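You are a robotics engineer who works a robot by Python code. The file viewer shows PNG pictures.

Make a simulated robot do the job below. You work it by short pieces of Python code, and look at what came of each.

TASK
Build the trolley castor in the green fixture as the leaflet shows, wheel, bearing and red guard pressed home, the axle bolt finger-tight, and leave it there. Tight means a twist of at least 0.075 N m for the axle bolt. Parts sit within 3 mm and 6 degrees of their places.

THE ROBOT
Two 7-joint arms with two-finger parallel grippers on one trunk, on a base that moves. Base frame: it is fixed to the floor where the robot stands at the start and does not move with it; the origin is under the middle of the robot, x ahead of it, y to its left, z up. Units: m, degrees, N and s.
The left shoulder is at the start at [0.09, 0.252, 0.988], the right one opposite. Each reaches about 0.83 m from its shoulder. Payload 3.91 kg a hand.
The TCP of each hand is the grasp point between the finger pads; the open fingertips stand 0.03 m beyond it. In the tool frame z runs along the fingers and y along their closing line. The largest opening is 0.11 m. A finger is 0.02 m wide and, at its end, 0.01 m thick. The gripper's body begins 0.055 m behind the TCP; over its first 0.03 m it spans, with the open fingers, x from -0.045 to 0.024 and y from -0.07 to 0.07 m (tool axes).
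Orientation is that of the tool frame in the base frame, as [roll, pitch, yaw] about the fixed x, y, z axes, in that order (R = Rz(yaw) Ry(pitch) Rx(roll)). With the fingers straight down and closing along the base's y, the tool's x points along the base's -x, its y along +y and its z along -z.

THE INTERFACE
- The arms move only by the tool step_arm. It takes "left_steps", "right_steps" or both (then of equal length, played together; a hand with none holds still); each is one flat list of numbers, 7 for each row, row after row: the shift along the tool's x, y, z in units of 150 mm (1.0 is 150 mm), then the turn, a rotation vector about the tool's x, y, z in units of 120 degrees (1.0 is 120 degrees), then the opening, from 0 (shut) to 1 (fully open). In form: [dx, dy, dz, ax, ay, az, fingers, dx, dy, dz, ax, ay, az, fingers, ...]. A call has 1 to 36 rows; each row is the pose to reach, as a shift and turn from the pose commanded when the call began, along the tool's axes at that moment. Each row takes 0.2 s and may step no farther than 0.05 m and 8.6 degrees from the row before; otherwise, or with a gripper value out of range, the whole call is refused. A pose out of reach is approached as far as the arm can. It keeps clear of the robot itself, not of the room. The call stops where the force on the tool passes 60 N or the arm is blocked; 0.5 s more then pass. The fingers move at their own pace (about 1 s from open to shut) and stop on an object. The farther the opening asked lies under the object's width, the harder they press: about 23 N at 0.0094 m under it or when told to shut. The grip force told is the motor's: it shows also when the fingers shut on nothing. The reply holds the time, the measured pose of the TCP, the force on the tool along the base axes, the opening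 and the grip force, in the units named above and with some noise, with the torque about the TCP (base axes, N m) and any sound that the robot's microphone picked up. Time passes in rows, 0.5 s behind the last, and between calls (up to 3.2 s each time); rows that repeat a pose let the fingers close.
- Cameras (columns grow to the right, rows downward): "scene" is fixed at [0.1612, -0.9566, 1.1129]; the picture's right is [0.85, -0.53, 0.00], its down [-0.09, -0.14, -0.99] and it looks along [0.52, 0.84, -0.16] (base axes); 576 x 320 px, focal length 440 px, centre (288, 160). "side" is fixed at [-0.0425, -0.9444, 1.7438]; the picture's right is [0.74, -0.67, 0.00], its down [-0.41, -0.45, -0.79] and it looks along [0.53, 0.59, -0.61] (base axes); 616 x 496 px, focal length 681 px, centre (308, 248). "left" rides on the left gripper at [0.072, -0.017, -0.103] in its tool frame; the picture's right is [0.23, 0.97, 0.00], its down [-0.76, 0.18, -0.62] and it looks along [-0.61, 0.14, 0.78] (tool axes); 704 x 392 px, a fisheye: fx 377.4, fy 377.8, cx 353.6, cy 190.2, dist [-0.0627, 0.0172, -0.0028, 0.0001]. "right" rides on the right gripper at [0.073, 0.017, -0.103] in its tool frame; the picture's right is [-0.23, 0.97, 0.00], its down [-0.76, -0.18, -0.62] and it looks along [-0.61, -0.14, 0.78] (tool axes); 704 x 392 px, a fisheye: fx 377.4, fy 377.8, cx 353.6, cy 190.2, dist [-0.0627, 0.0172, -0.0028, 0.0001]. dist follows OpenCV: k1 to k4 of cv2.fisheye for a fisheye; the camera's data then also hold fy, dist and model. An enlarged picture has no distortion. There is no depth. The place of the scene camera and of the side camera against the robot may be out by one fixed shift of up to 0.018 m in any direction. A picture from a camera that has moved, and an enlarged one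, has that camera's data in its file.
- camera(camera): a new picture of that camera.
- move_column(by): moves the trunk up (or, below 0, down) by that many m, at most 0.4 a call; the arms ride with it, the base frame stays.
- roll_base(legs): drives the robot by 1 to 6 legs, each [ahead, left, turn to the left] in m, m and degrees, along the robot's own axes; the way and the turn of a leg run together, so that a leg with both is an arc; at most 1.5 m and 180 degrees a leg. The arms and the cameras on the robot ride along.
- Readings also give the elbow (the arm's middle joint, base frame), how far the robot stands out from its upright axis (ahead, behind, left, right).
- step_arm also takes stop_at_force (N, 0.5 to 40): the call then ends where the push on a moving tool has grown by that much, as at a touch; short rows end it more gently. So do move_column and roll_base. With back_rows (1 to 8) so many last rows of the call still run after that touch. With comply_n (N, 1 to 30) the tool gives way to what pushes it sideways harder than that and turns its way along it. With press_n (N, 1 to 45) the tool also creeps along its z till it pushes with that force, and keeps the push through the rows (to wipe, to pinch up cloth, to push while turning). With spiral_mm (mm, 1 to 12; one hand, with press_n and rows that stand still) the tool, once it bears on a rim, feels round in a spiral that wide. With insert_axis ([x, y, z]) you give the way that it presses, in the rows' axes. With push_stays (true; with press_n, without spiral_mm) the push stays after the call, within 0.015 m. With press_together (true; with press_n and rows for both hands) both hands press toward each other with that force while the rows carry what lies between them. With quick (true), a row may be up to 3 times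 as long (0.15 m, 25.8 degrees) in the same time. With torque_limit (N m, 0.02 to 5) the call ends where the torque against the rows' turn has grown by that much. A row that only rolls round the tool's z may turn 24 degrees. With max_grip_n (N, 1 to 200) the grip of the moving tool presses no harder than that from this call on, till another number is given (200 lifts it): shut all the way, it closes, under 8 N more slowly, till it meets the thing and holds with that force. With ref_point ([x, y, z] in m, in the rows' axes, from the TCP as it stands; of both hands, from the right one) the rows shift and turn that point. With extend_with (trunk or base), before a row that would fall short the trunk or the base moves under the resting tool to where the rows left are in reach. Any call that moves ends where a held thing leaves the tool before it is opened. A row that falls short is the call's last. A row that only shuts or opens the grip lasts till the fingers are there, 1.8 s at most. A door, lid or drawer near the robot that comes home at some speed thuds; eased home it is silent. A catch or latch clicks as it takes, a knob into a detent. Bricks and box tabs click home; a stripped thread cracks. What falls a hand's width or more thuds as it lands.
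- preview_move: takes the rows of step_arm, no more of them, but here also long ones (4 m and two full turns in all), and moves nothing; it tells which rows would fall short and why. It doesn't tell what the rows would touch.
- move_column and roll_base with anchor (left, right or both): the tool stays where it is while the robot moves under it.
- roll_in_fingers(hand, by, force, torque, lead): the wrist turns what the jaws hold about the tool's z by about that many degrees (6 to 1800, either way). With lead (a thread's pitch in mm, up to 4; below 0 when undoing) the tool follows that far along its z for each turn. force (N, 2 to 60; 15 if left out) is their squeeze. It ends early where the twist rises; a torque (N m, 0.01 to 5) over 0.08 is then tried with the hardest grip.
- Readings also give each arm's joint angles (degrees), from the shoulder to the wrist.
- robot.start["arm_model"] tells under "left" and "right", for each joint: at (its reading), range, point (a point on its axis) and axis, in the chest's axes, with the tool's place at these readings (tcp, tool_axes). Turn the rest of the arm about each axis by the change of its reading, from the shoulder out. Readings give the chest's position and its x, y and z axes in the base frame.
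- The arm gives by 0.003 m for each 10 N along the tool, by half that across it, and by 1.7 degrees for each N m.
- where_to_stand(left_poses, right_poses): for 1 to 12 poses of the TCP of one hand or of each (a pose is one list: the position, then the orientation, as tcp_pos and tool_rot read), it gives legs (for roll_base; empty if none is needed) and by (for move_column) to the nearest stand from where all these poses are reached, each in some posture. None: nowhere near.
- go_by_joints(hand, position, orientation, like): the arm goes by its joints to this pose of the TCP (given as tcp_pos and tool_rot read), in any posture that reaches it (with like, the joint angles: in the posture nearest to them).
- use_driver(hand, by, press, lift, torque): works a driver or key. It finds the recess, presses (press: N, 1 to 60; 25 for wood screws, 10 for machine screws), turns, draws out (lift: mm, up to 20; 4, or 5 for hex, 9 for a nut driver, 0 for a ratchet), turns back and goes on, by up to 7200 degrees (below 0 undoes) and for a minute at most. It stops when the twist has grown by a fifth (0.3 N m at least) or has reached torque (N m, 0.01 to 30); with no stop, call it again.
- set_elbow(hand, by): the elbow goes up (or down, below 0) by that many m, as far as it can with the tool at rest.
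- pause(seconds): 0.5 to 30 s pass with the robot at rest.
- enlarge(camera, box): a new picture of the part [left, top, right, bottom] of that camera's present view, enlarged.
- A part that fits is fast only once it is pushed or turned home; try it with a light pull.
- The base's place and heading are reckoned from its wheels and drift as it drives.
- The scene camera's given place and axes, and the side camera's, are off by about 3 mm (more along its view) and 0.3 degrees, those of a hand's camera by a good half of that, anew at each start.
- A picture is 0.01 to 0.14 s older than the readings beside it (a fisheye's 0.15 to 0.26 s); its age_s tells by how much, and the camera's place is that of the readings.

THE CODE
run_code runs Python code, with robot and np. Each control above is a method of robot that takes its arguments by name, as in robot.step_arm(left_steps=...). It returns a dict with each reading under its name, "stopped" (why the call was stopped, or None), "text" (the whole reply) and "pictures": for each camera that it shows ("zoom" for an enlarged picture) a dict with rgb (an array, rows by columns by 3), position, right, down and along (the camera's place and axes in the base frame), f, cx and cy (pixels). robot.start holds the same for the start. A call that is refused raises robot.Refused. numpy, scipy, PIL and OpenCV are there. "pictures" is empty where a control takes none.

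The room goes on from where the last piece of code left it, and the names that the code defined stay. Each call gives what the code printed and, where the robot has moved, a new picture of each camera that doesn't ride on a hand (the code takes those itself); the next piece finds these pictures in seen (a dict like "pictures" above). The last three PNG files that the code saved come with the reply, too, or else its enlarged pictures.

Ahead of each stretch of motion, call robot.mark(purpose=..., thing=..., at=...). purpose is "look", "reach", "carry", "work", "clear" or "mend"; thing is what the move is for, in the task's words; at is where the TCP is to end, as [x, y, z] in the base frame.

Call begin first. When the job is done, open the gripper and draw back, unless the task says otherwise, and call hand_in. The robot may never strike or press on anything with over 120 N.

Request:
begin()

```text
The code runs in /workdir/runs/start0.
t: 0.0
left_tcp_pos: [0.4317, 0.0246, 1.1315]
left_tool_rot: [180.0, 0.0, -179.9]
left_wrist_force: [0.8, 0.6, 0.0]
left_moment: [0.02, 0.01, -0.02]
left_opening: 0.11
left_finger_force: 0.1
left_joint angles: [159.3, 11.2, -73.4, 80.3, 121.1, -115.2, 81.2]
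left_elbow: [0.3632, 0.2896, 1.1736]
right_tcp_pos: [0.3551, -0.2477, 1.1363]
right_tool_rot: [179.9, 0.0, 180.0]
right_wrist_force: [-0.3, 0.1, 0.1]
right_moment: [-0.03, -0.02, 0.0]
right_opening: 0.1101
right_finger_force: 0.0
right_joint angles: [26.6, 136.7, 52.4, 107.1, -34.0, 101.7, -129.8]
right_elbow: [0.1514, -0.4628, 1.2386]
trunk travel left (down, up): [-0.246, 0.268]
robot x, y, heading: [-0.0027, -0.003, 0.2]
stands out: [0.479, 0.322, 0.361, 0.543]
chest position: [0.0747, 0.0001, 0.9996]
chest axes: [[0.8048, 0.0, -0.5935], [0.0, 1.0, 0.0], [0.5935, 0.0, 0.8048]]
at 0 s; pictures: scene, side
```

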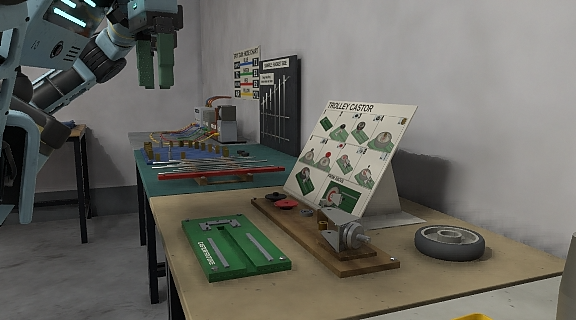

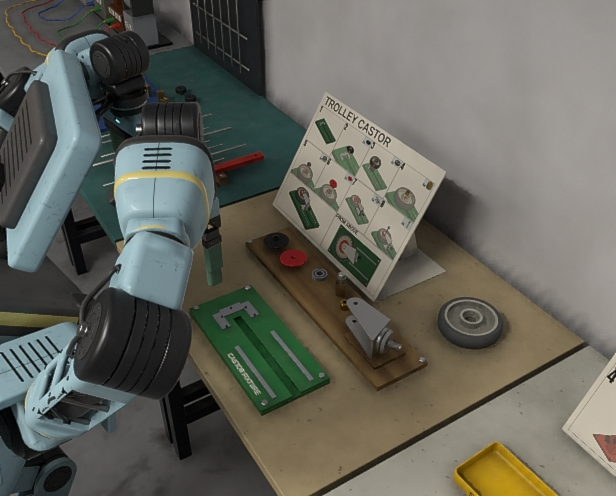

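```python
from PIL import Image
def sv(p,name): Image.fromarray(p['rgb']).save(name)
r=robot.enlarge(camera='side',box=[270,85,450,305]); sv(r['pictures']['zoom'],'a.png'); print(r['text'], r['pictures']['zoom']['rgb'].shape)
r=robot.enlarge(camera='scene',box=[280,95,425,225]); sv(r['pictures']['zoom'],'b.png')
r=robot.enlarge(camera='side',box=[180,220,440,420]); sv(r['pictures']['zoom'],'c.png')
print(robot.start.keys())
```

```text
2.25 times; it has an f, cx and cy of its own (496, 616, 3)
dict_keys(['stopped', 'text', 't', 'left_tcp_pos', 'left_tool_rot', 'left_wrist_force', 'left_moment', 'left_opening', 'left_finger_force', 'left_joint angles', 'left_elbow', 'right_tcp_pos', 'right_tool_rot', 'right_wrist_force', 'right_moment', 'right_opening', 'right_finger_force', 'right_joint angles', 'right_elbow', 'trunk travel left (down, up)', 'robot x, y, heading', 'stands out', 'chest position', 'chest axes', 'pictures', 'arm_model'])
at 0 s; pictures: a.png, b.png, c.png
```

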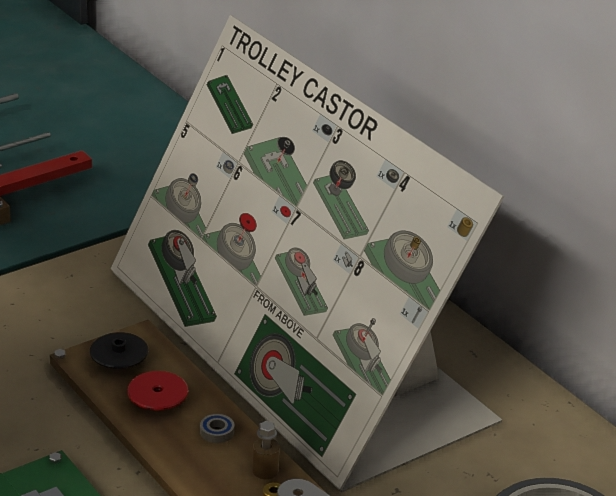

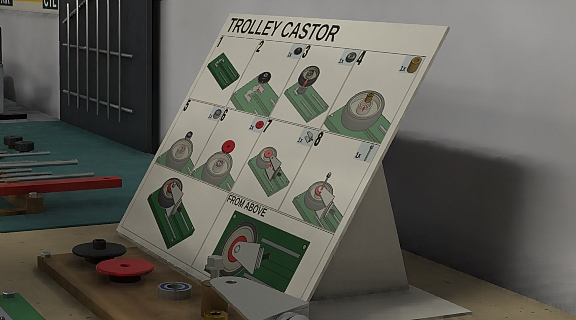

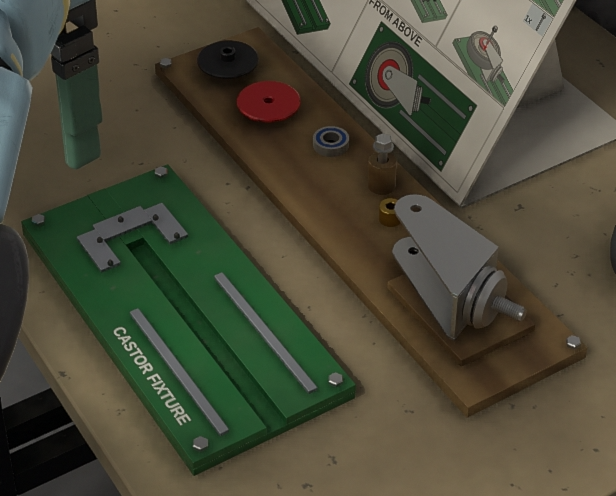

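```python
def zoom(cam,box,name=None,up=1):
    r=robot.enlarge(camera=cam,box=box); p=r['pictures']['zoom']
    if name:
        im=Image.fromarray(p['rgb'])
        if up!=1: im=im.resize((int(im.width*up),int(im.height*up)),Image.LANCZOS)
        im.save(name)
    return p
zoom('side',[305,100,385,170],'a.png',2)
zoom('side',[355,135,445,225],'b.png',2)
zoom('side',[280,140,370,220],'c.png',2)
```

```text
at 0 s; pictures: a.png, b.png, c.png
```

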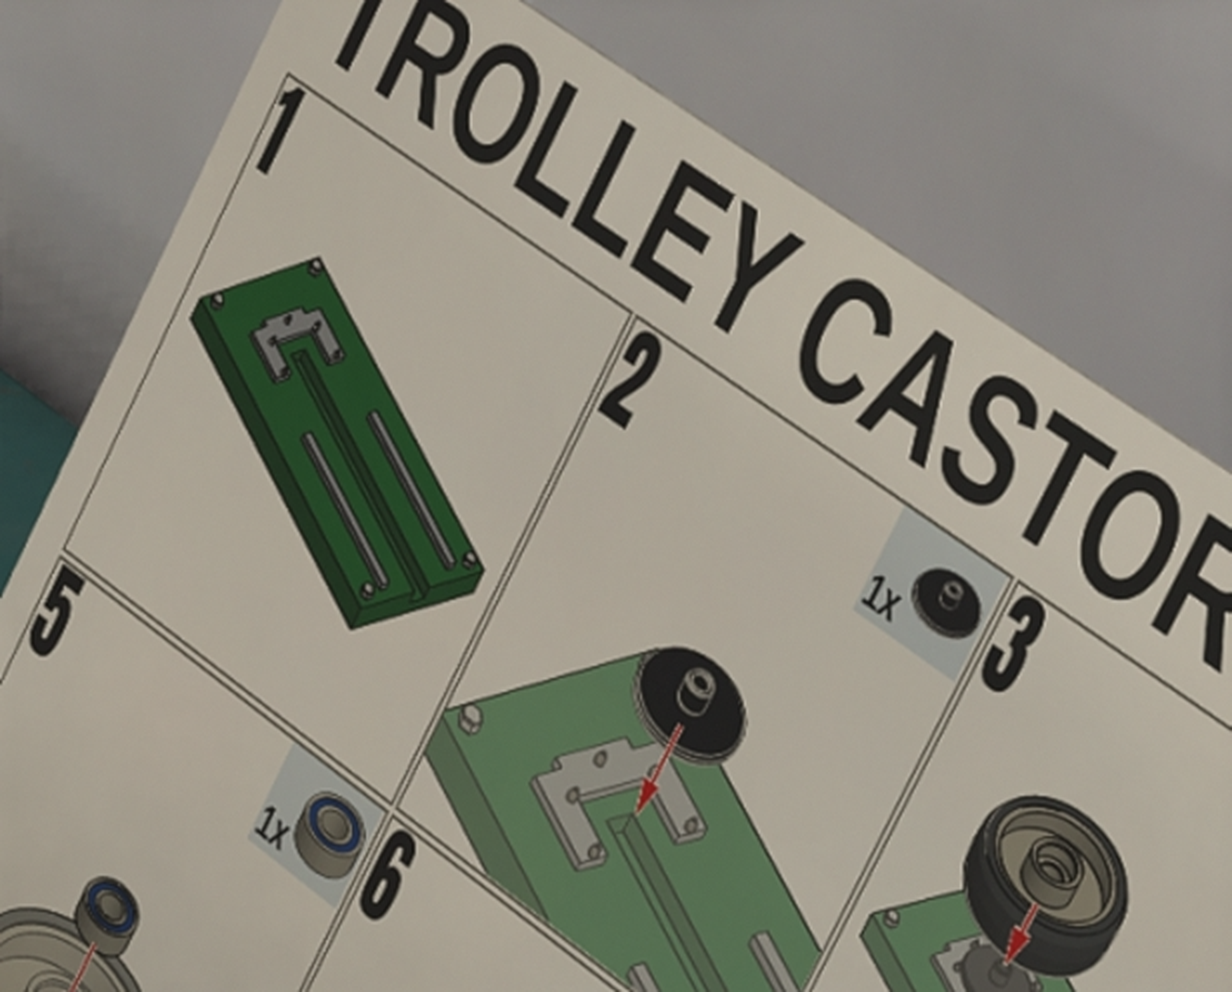

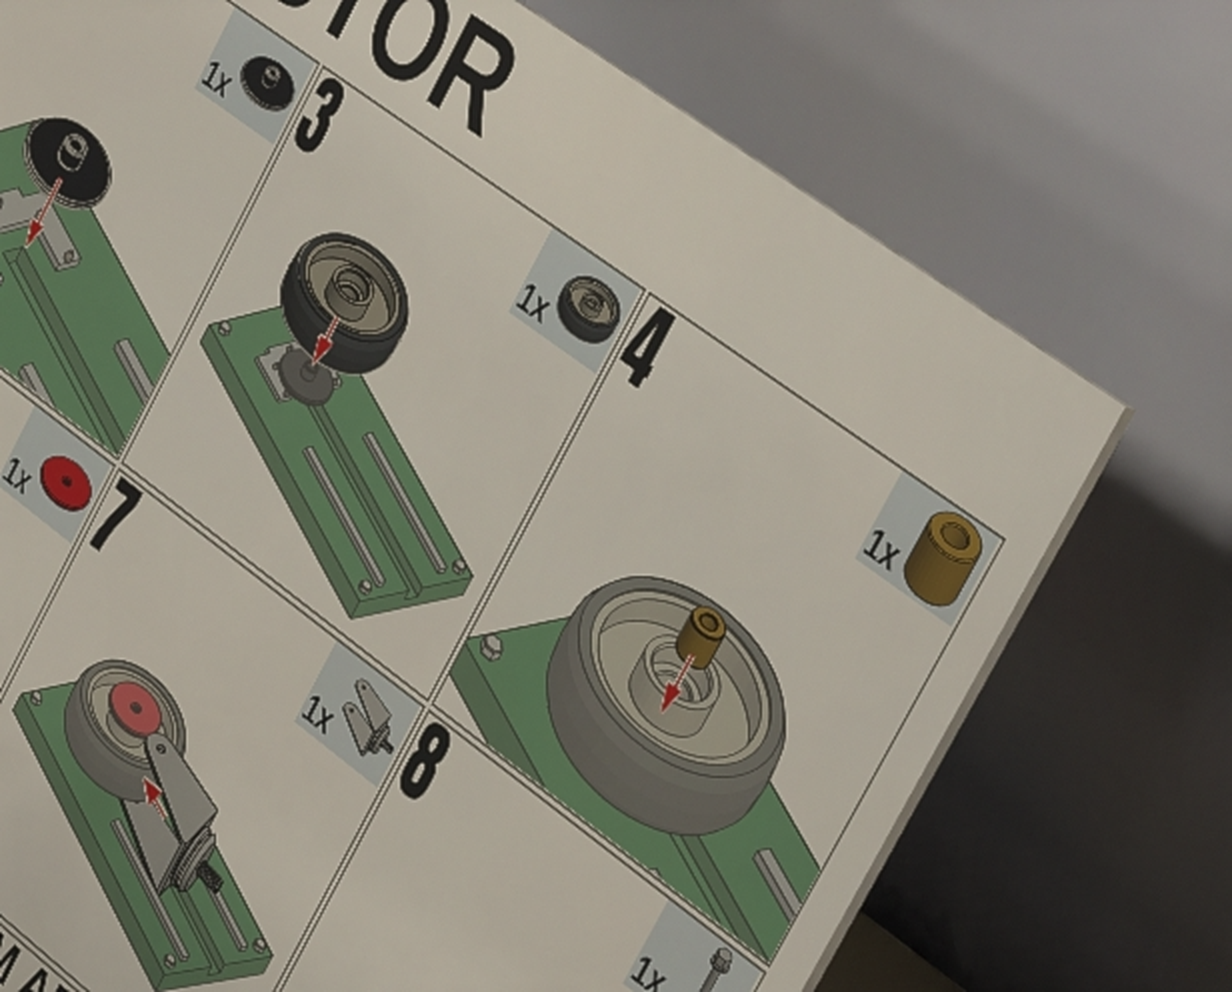

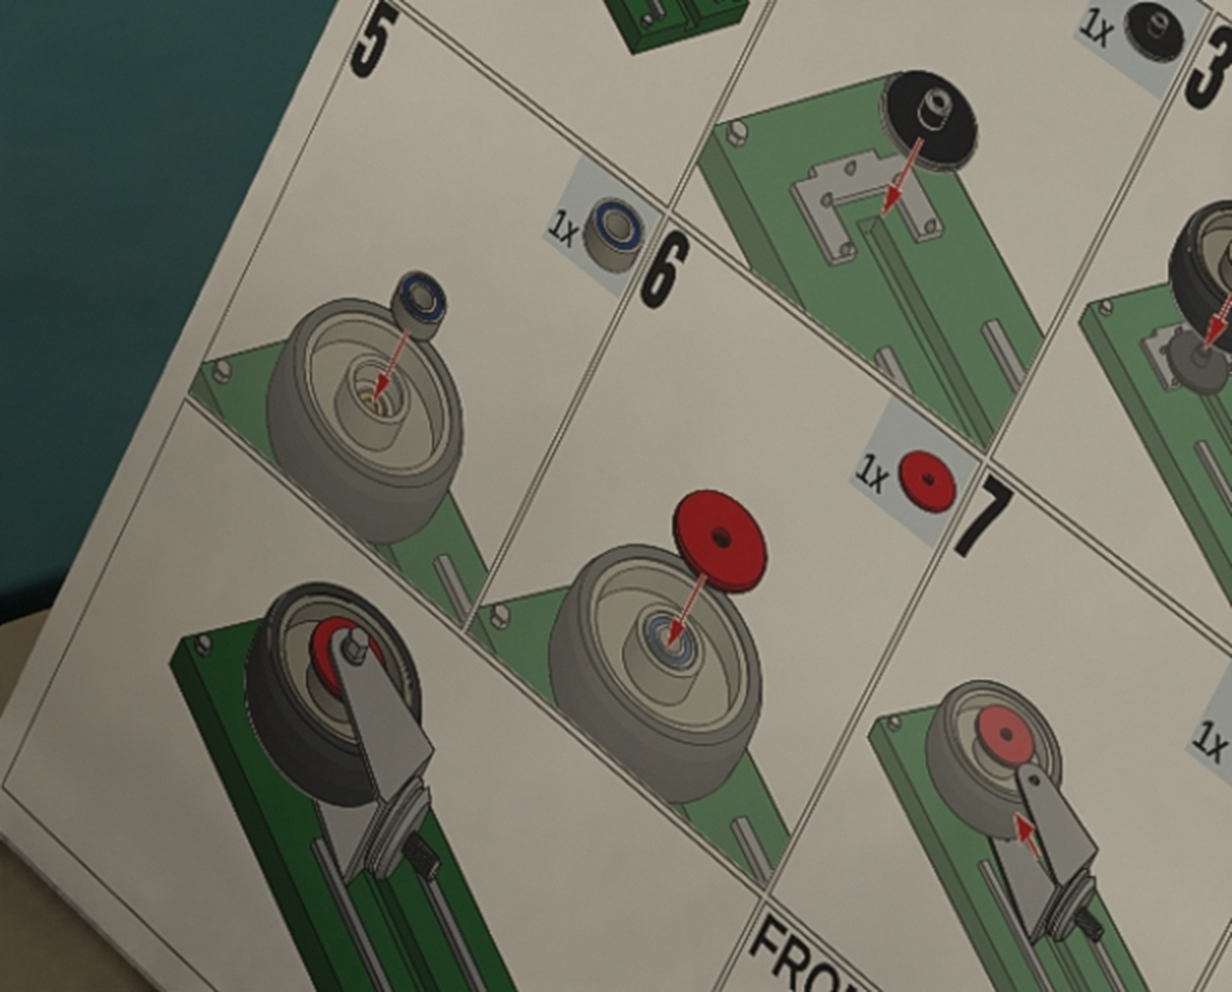

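```python
zoom('side',[335,180,425,260],'a.png',2)
zoom('side',[315,210,400,295],'b.png',2)
zoom('side',[275,175,345,240],'c.png',2)
```

```text
at 0 s; pictures: a.png, b.png, c.png
```

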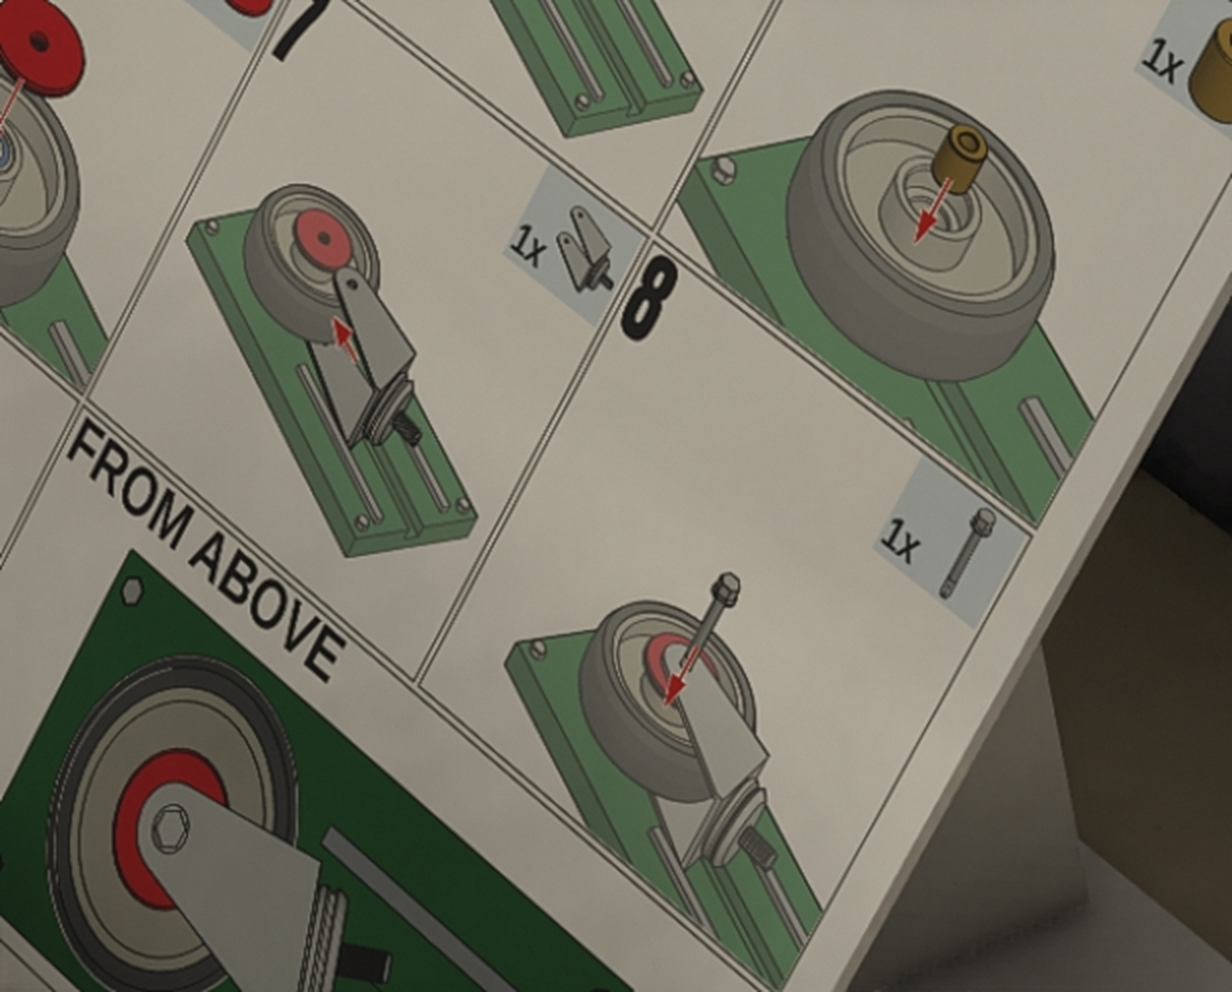

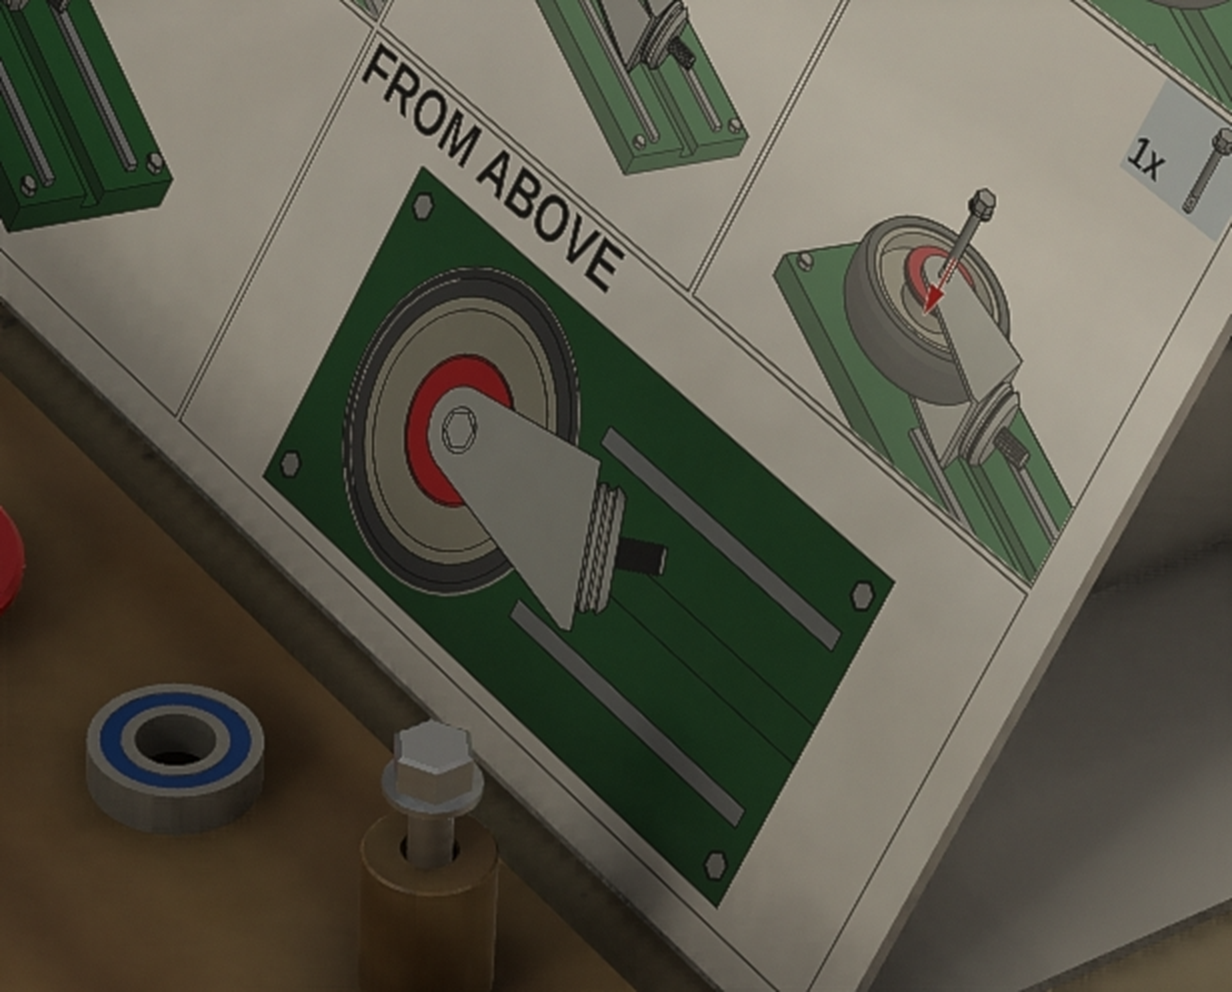

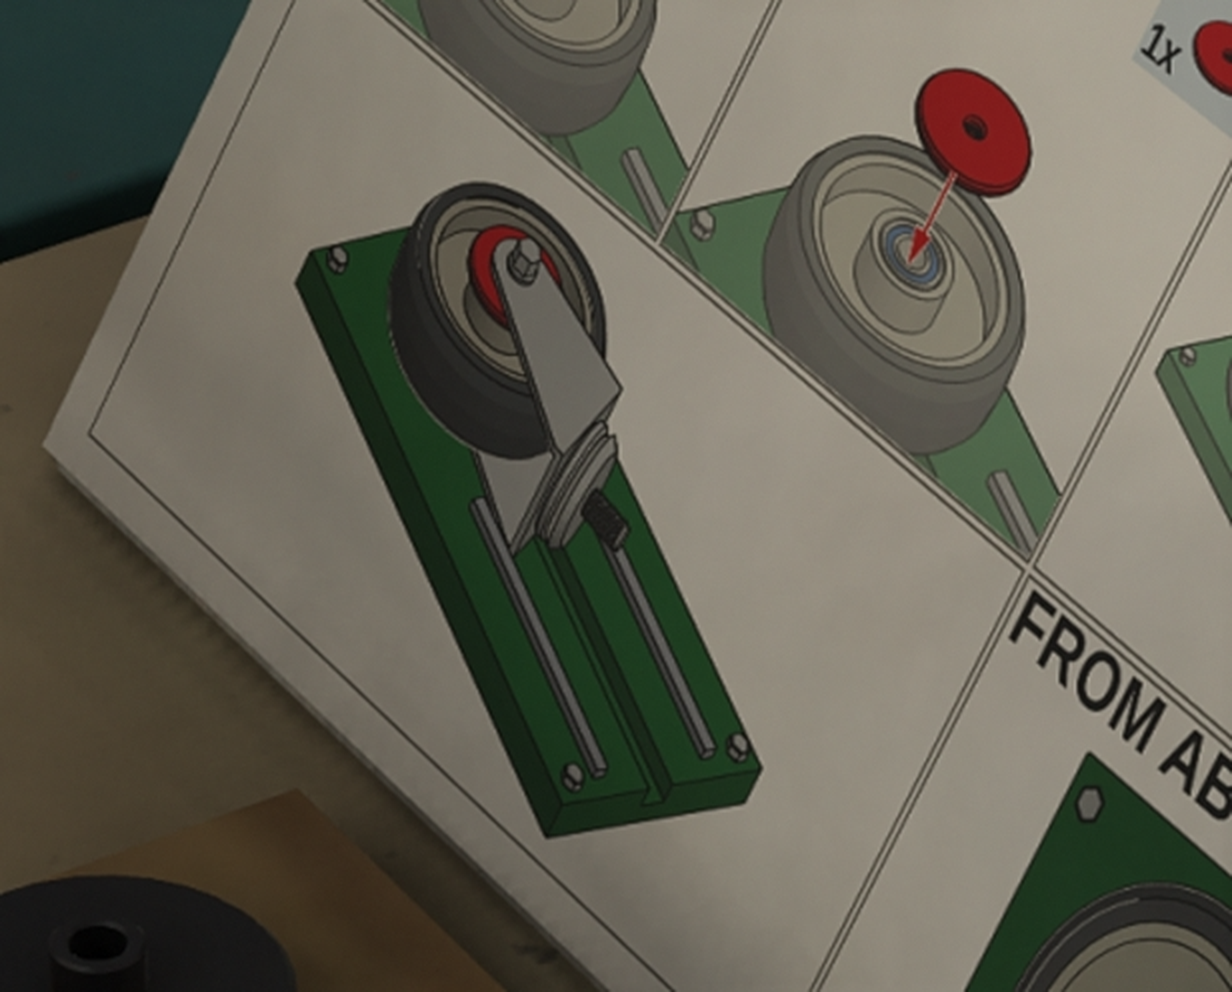

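```python
Z={}
Z['s1']=zoom('side',[245,220,345,300],'a.png',2)
Z['s2']=zoom('side',[320,270,430,390],'b.png',2)
Z['s3']=zoom('side',[185,275,285,355],'c.png',2)
for k,v in Z['s1'].items():
    if k!='rgb': print(k,v)
for c in ['scene','side']:
  for k,v in robot.start['pictures'][c].items():
    if k!='rgb': print(c,k,v)
print(robot.start['arm_model'])
```

```text
position [-0.0425 -0.9444  1.7438]
right [ 0.742  -0.6704  0.    ]
down [-0.4086 -0.4522 -0.7929]
along [ 0.5315  0.5883 -0.6094]
f 4197.3
cx 388.1
cy 174.1
age_s 0.103
scene position [ 0.1612 -0.9566  1.1129]
scene right [ 0.8493 -0.5279  0.    ]
scene down [-0.0869 -0.1399 -0.9863]
scene along [ 0.5207  0.8377 -0.1647]
scene f 439.6
scene cx 288.0
scene cy 160.0
scene age_s 0.102
side position [-0.0425 -0.9444  1.7438]
side right [ 0.742  -0.6704  0.    ]
side down [-0.4086 -0.4522 -0.7929]
side along [ 0.5315  0.5883 -0.6094]
side f 681.4
side cx 308.0
side cy 248.0
side age_s 0.103
{'left': {'at': [159.31, 11.2, -73.41, 80.29, 121.13, -115.17, 81.21], 'range': [[-66.0, 170.0], [-23.0, 147.0], [-147.0, 147.0], [2.0, 144.0], [-164.0, 164.0], [-115.0, 115.0], [-172.0, 172.0]], 'point': [[0.02, 0.182, 0.0], [0.02, 0.252, 0.0], [0.0546, 0.2714, 0.0916], [0.1293, 0.2884, 0.3137], [0.1268, 0.2111, 0.3813], [0.0975, 0.0243, 0.4702], [0.1302, 0.0243, 0.426]], 'axis': [[0.0, -1.0, 0.0], [-0.9355, 0.0, 0.3533], [-0.3465, -0.1942, -0.9177], [0.9162, -0.2801, -0.2867], [0.14, 0.8939, -0.4258], [-0.7951, -0.1547, -0.5863], [-0.5936, 0.0006, 0.8048]], 'slides': [False, False, False, False, False, False, False], 'tcp': [0.2103, 0.0242, 0.3173], 'tool_axes': [[-0.8048, -0.002, -0.5936], [-0.0012, 1.0, -0.0017], [0.5936, -0.0006, -0.8048]]}, 'right': {'at': [26.62, 136.66, 52.37, 107.06, -34.03, 101.67, -129.84], 'range':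 [[-66.0, 170.0], [-23.0, 147.0], [-147.0, 147.0], [2.0, 144.0], [-164.0, 164.0], [-115.0, 115.0], [-172.0, 172.0]], 'point': [[0.02, -0.182, 0.0], [0.02, -0.252, 0.0], [-0.0125, -0.3205, 0.0649], [-0.0794, -0.4631, 0.2392], [-0.0483, -0.4038, 0.3171], [0.0321, -0.2467, 0.429], [0.0647, -0.2467, 0.3847]], 'axis': [[0.0, -1.0, 0.0], [-0.894, 0.0, -0.4481], [-0.3259, -0.6863, 0.6502], [-0.8958, 0.4441, 0.0197], [0.3846, 0.752, 0.5353], [-0.6176, 0.6406, -0.4562], [0.594, -0.0001, -0.8044]], 'slides': [False, False, False, False, False, False, False], 'tcp': [0.1449, -0.2467, 0.2761], 'tool_axes': [[-0.8044, 0.0, -0.594], [0.0001, 1.0, -0.0001], [0.594, -0.0001, -0.8044]]}}
at 0 s; pictures: a.png, b.png, c.png
```

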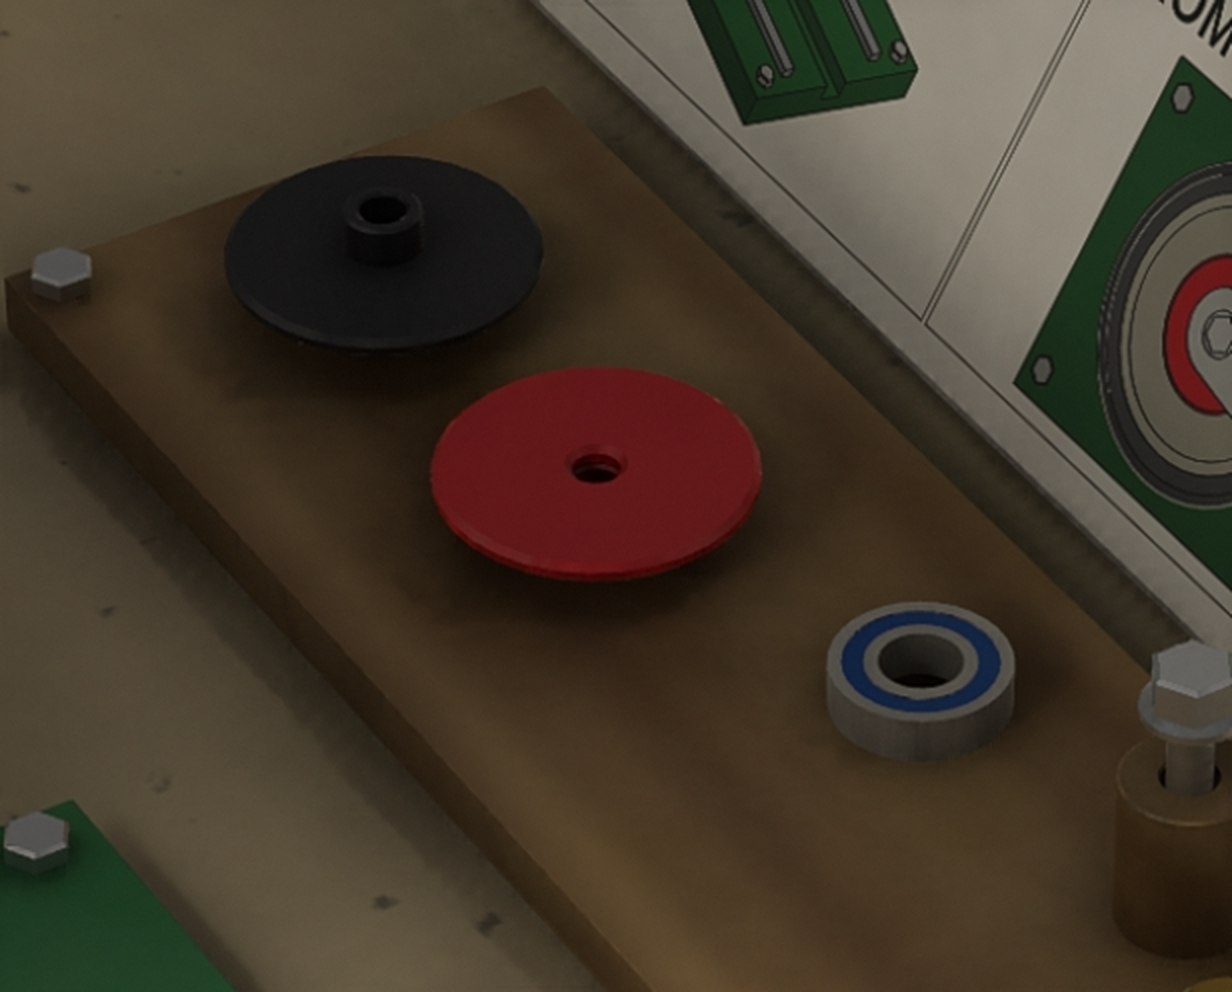

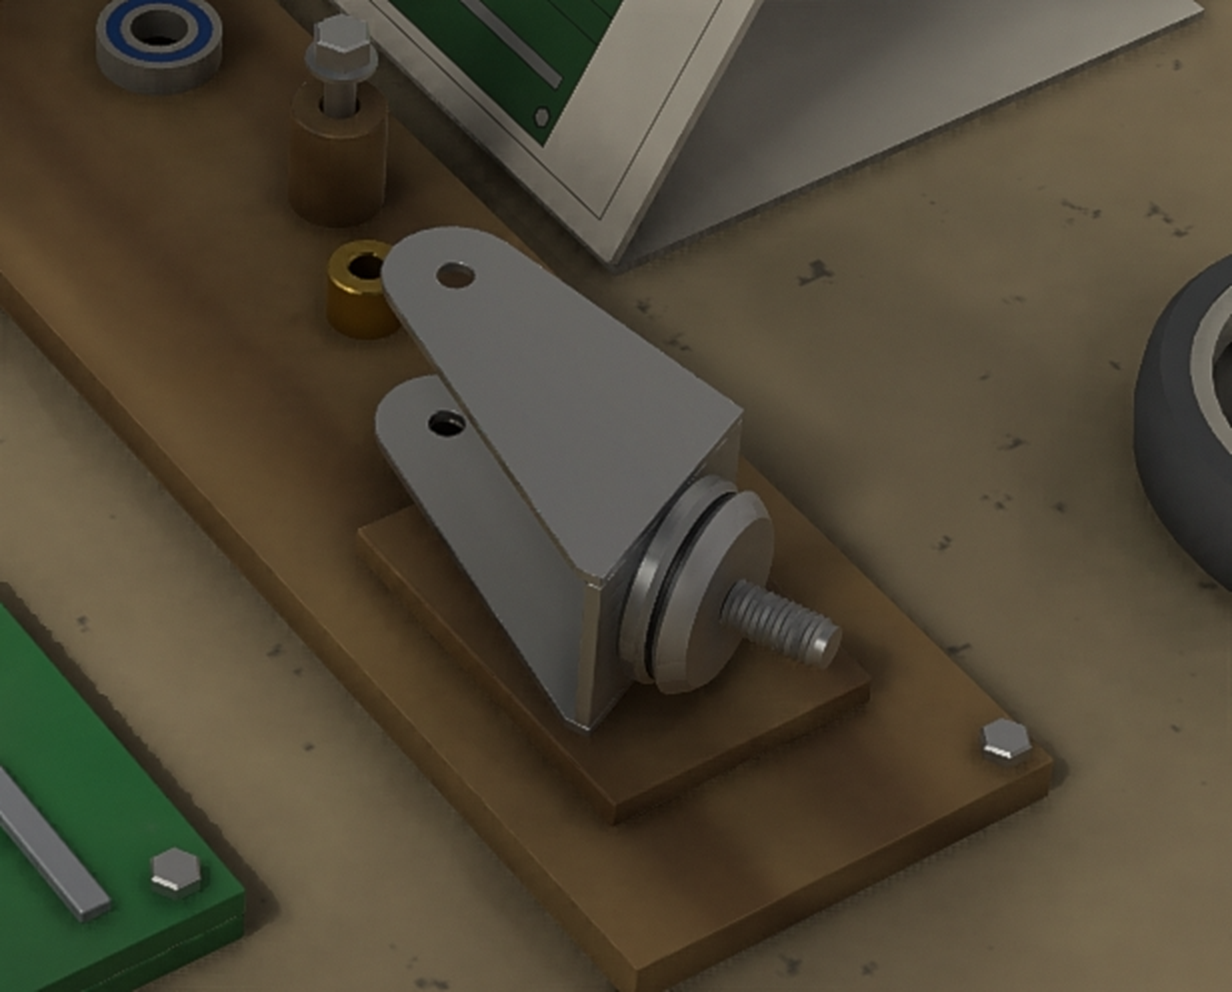

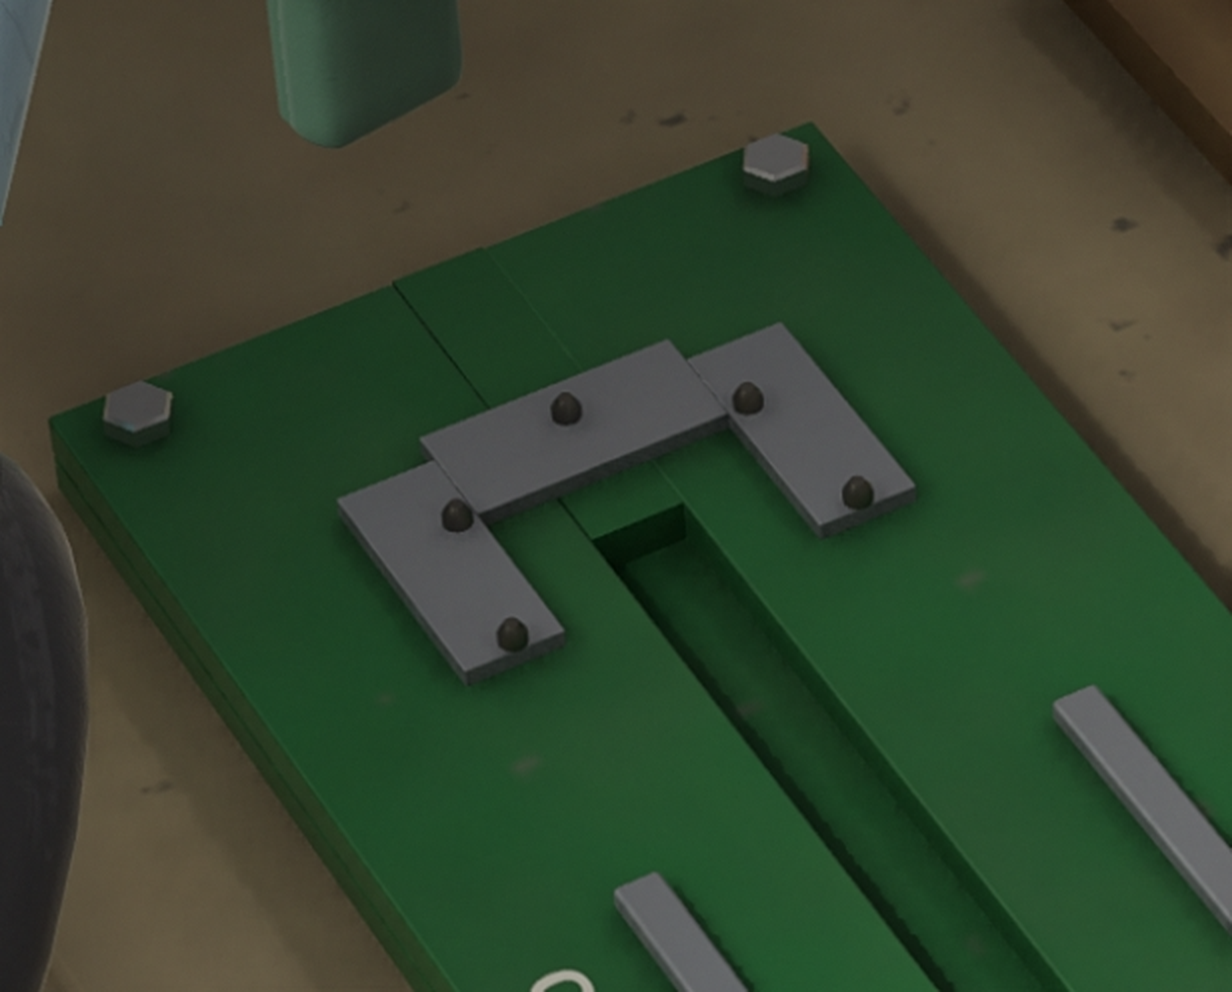

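```python
Z['c1']=zoom('scene',[245,180,345,236],'a.png',2)
Z['c2']=zoom('scene',[300,200,410,280],'b.png',2)
Z['c3']=zoom('scene',[175,205,300,285],'c.png',2)
```

```text
at 0 s; pictures: a.png, b.png, c.png
```

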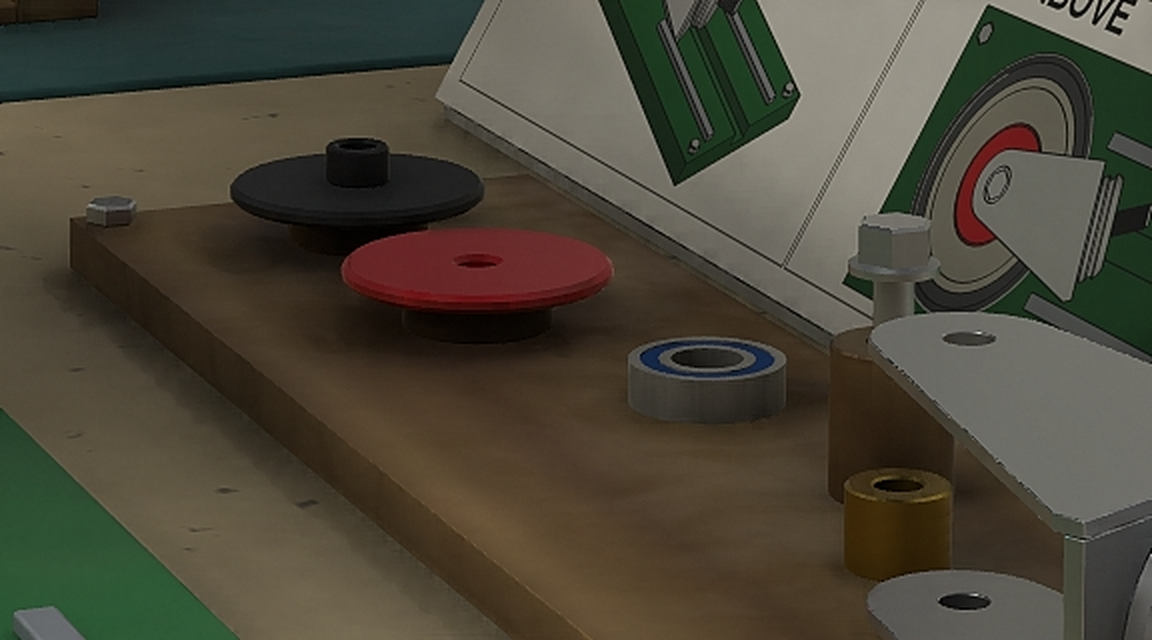

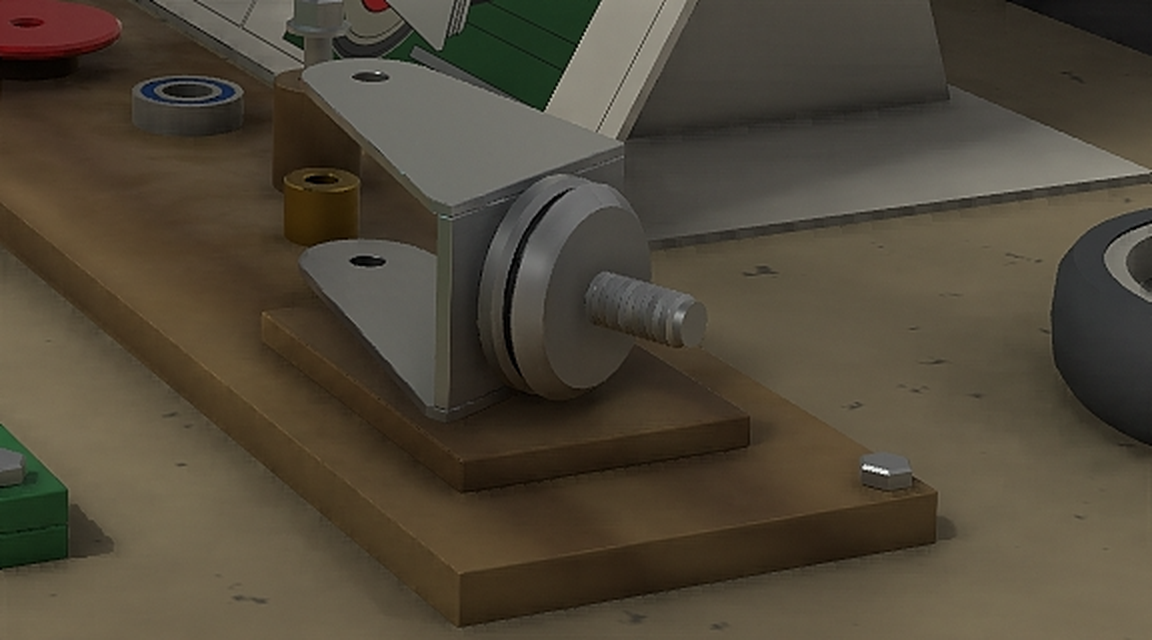

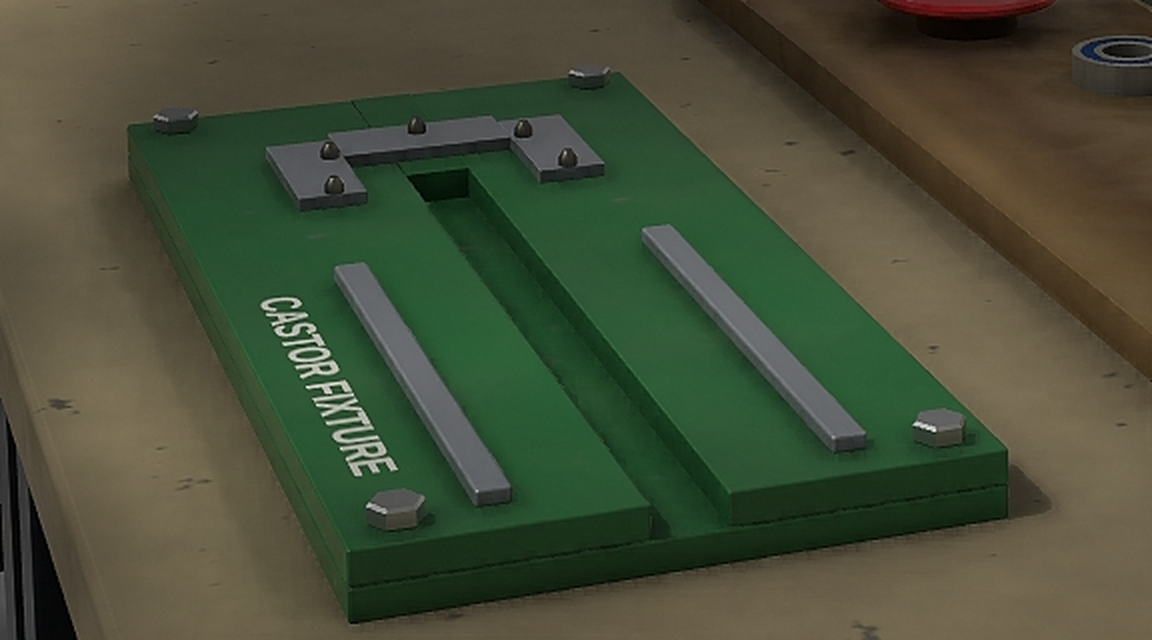

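```python
Z['c4']=zoom('scene',[403,215,499,269],'a.png',2)
Z['s4']=zoom('side',[420,282,522,364],'b.png',2)
r=robot.camera(camera='right'); pr=r['pictures']['right']; 
r=robot.camera(camera='left'); pl=r['pictures']['left']
Image.fromarray(np.vstack([pr['rgb'],pl['rgb']])).resize((1408,1568),Image.LANCZOS).save('c.png')
print({k:v for k,v in pr.items() if k!='rgb'})
```

```text
{'position': array([ 0.2823, -0.2291,  1.2404]), 'right': array([ 2.275e-01,  9.738e-01, -9.000e-04]), 'down': array([ 0.7615, -0.1773,  0.6234]), 'along': array([ 0.6069, -0.1425, -0.7819]), 'f': 377.4, 'cx': 353.6, 'cy': 190.2, 'fy': 377.8, 'dist': array([-0.0627,  0.0172, -0.0028,  0.0001]), 'model': 'fisheye', 'age_s': 0.19}
at 0 s; pictures: a.png, b.png, c.png
```

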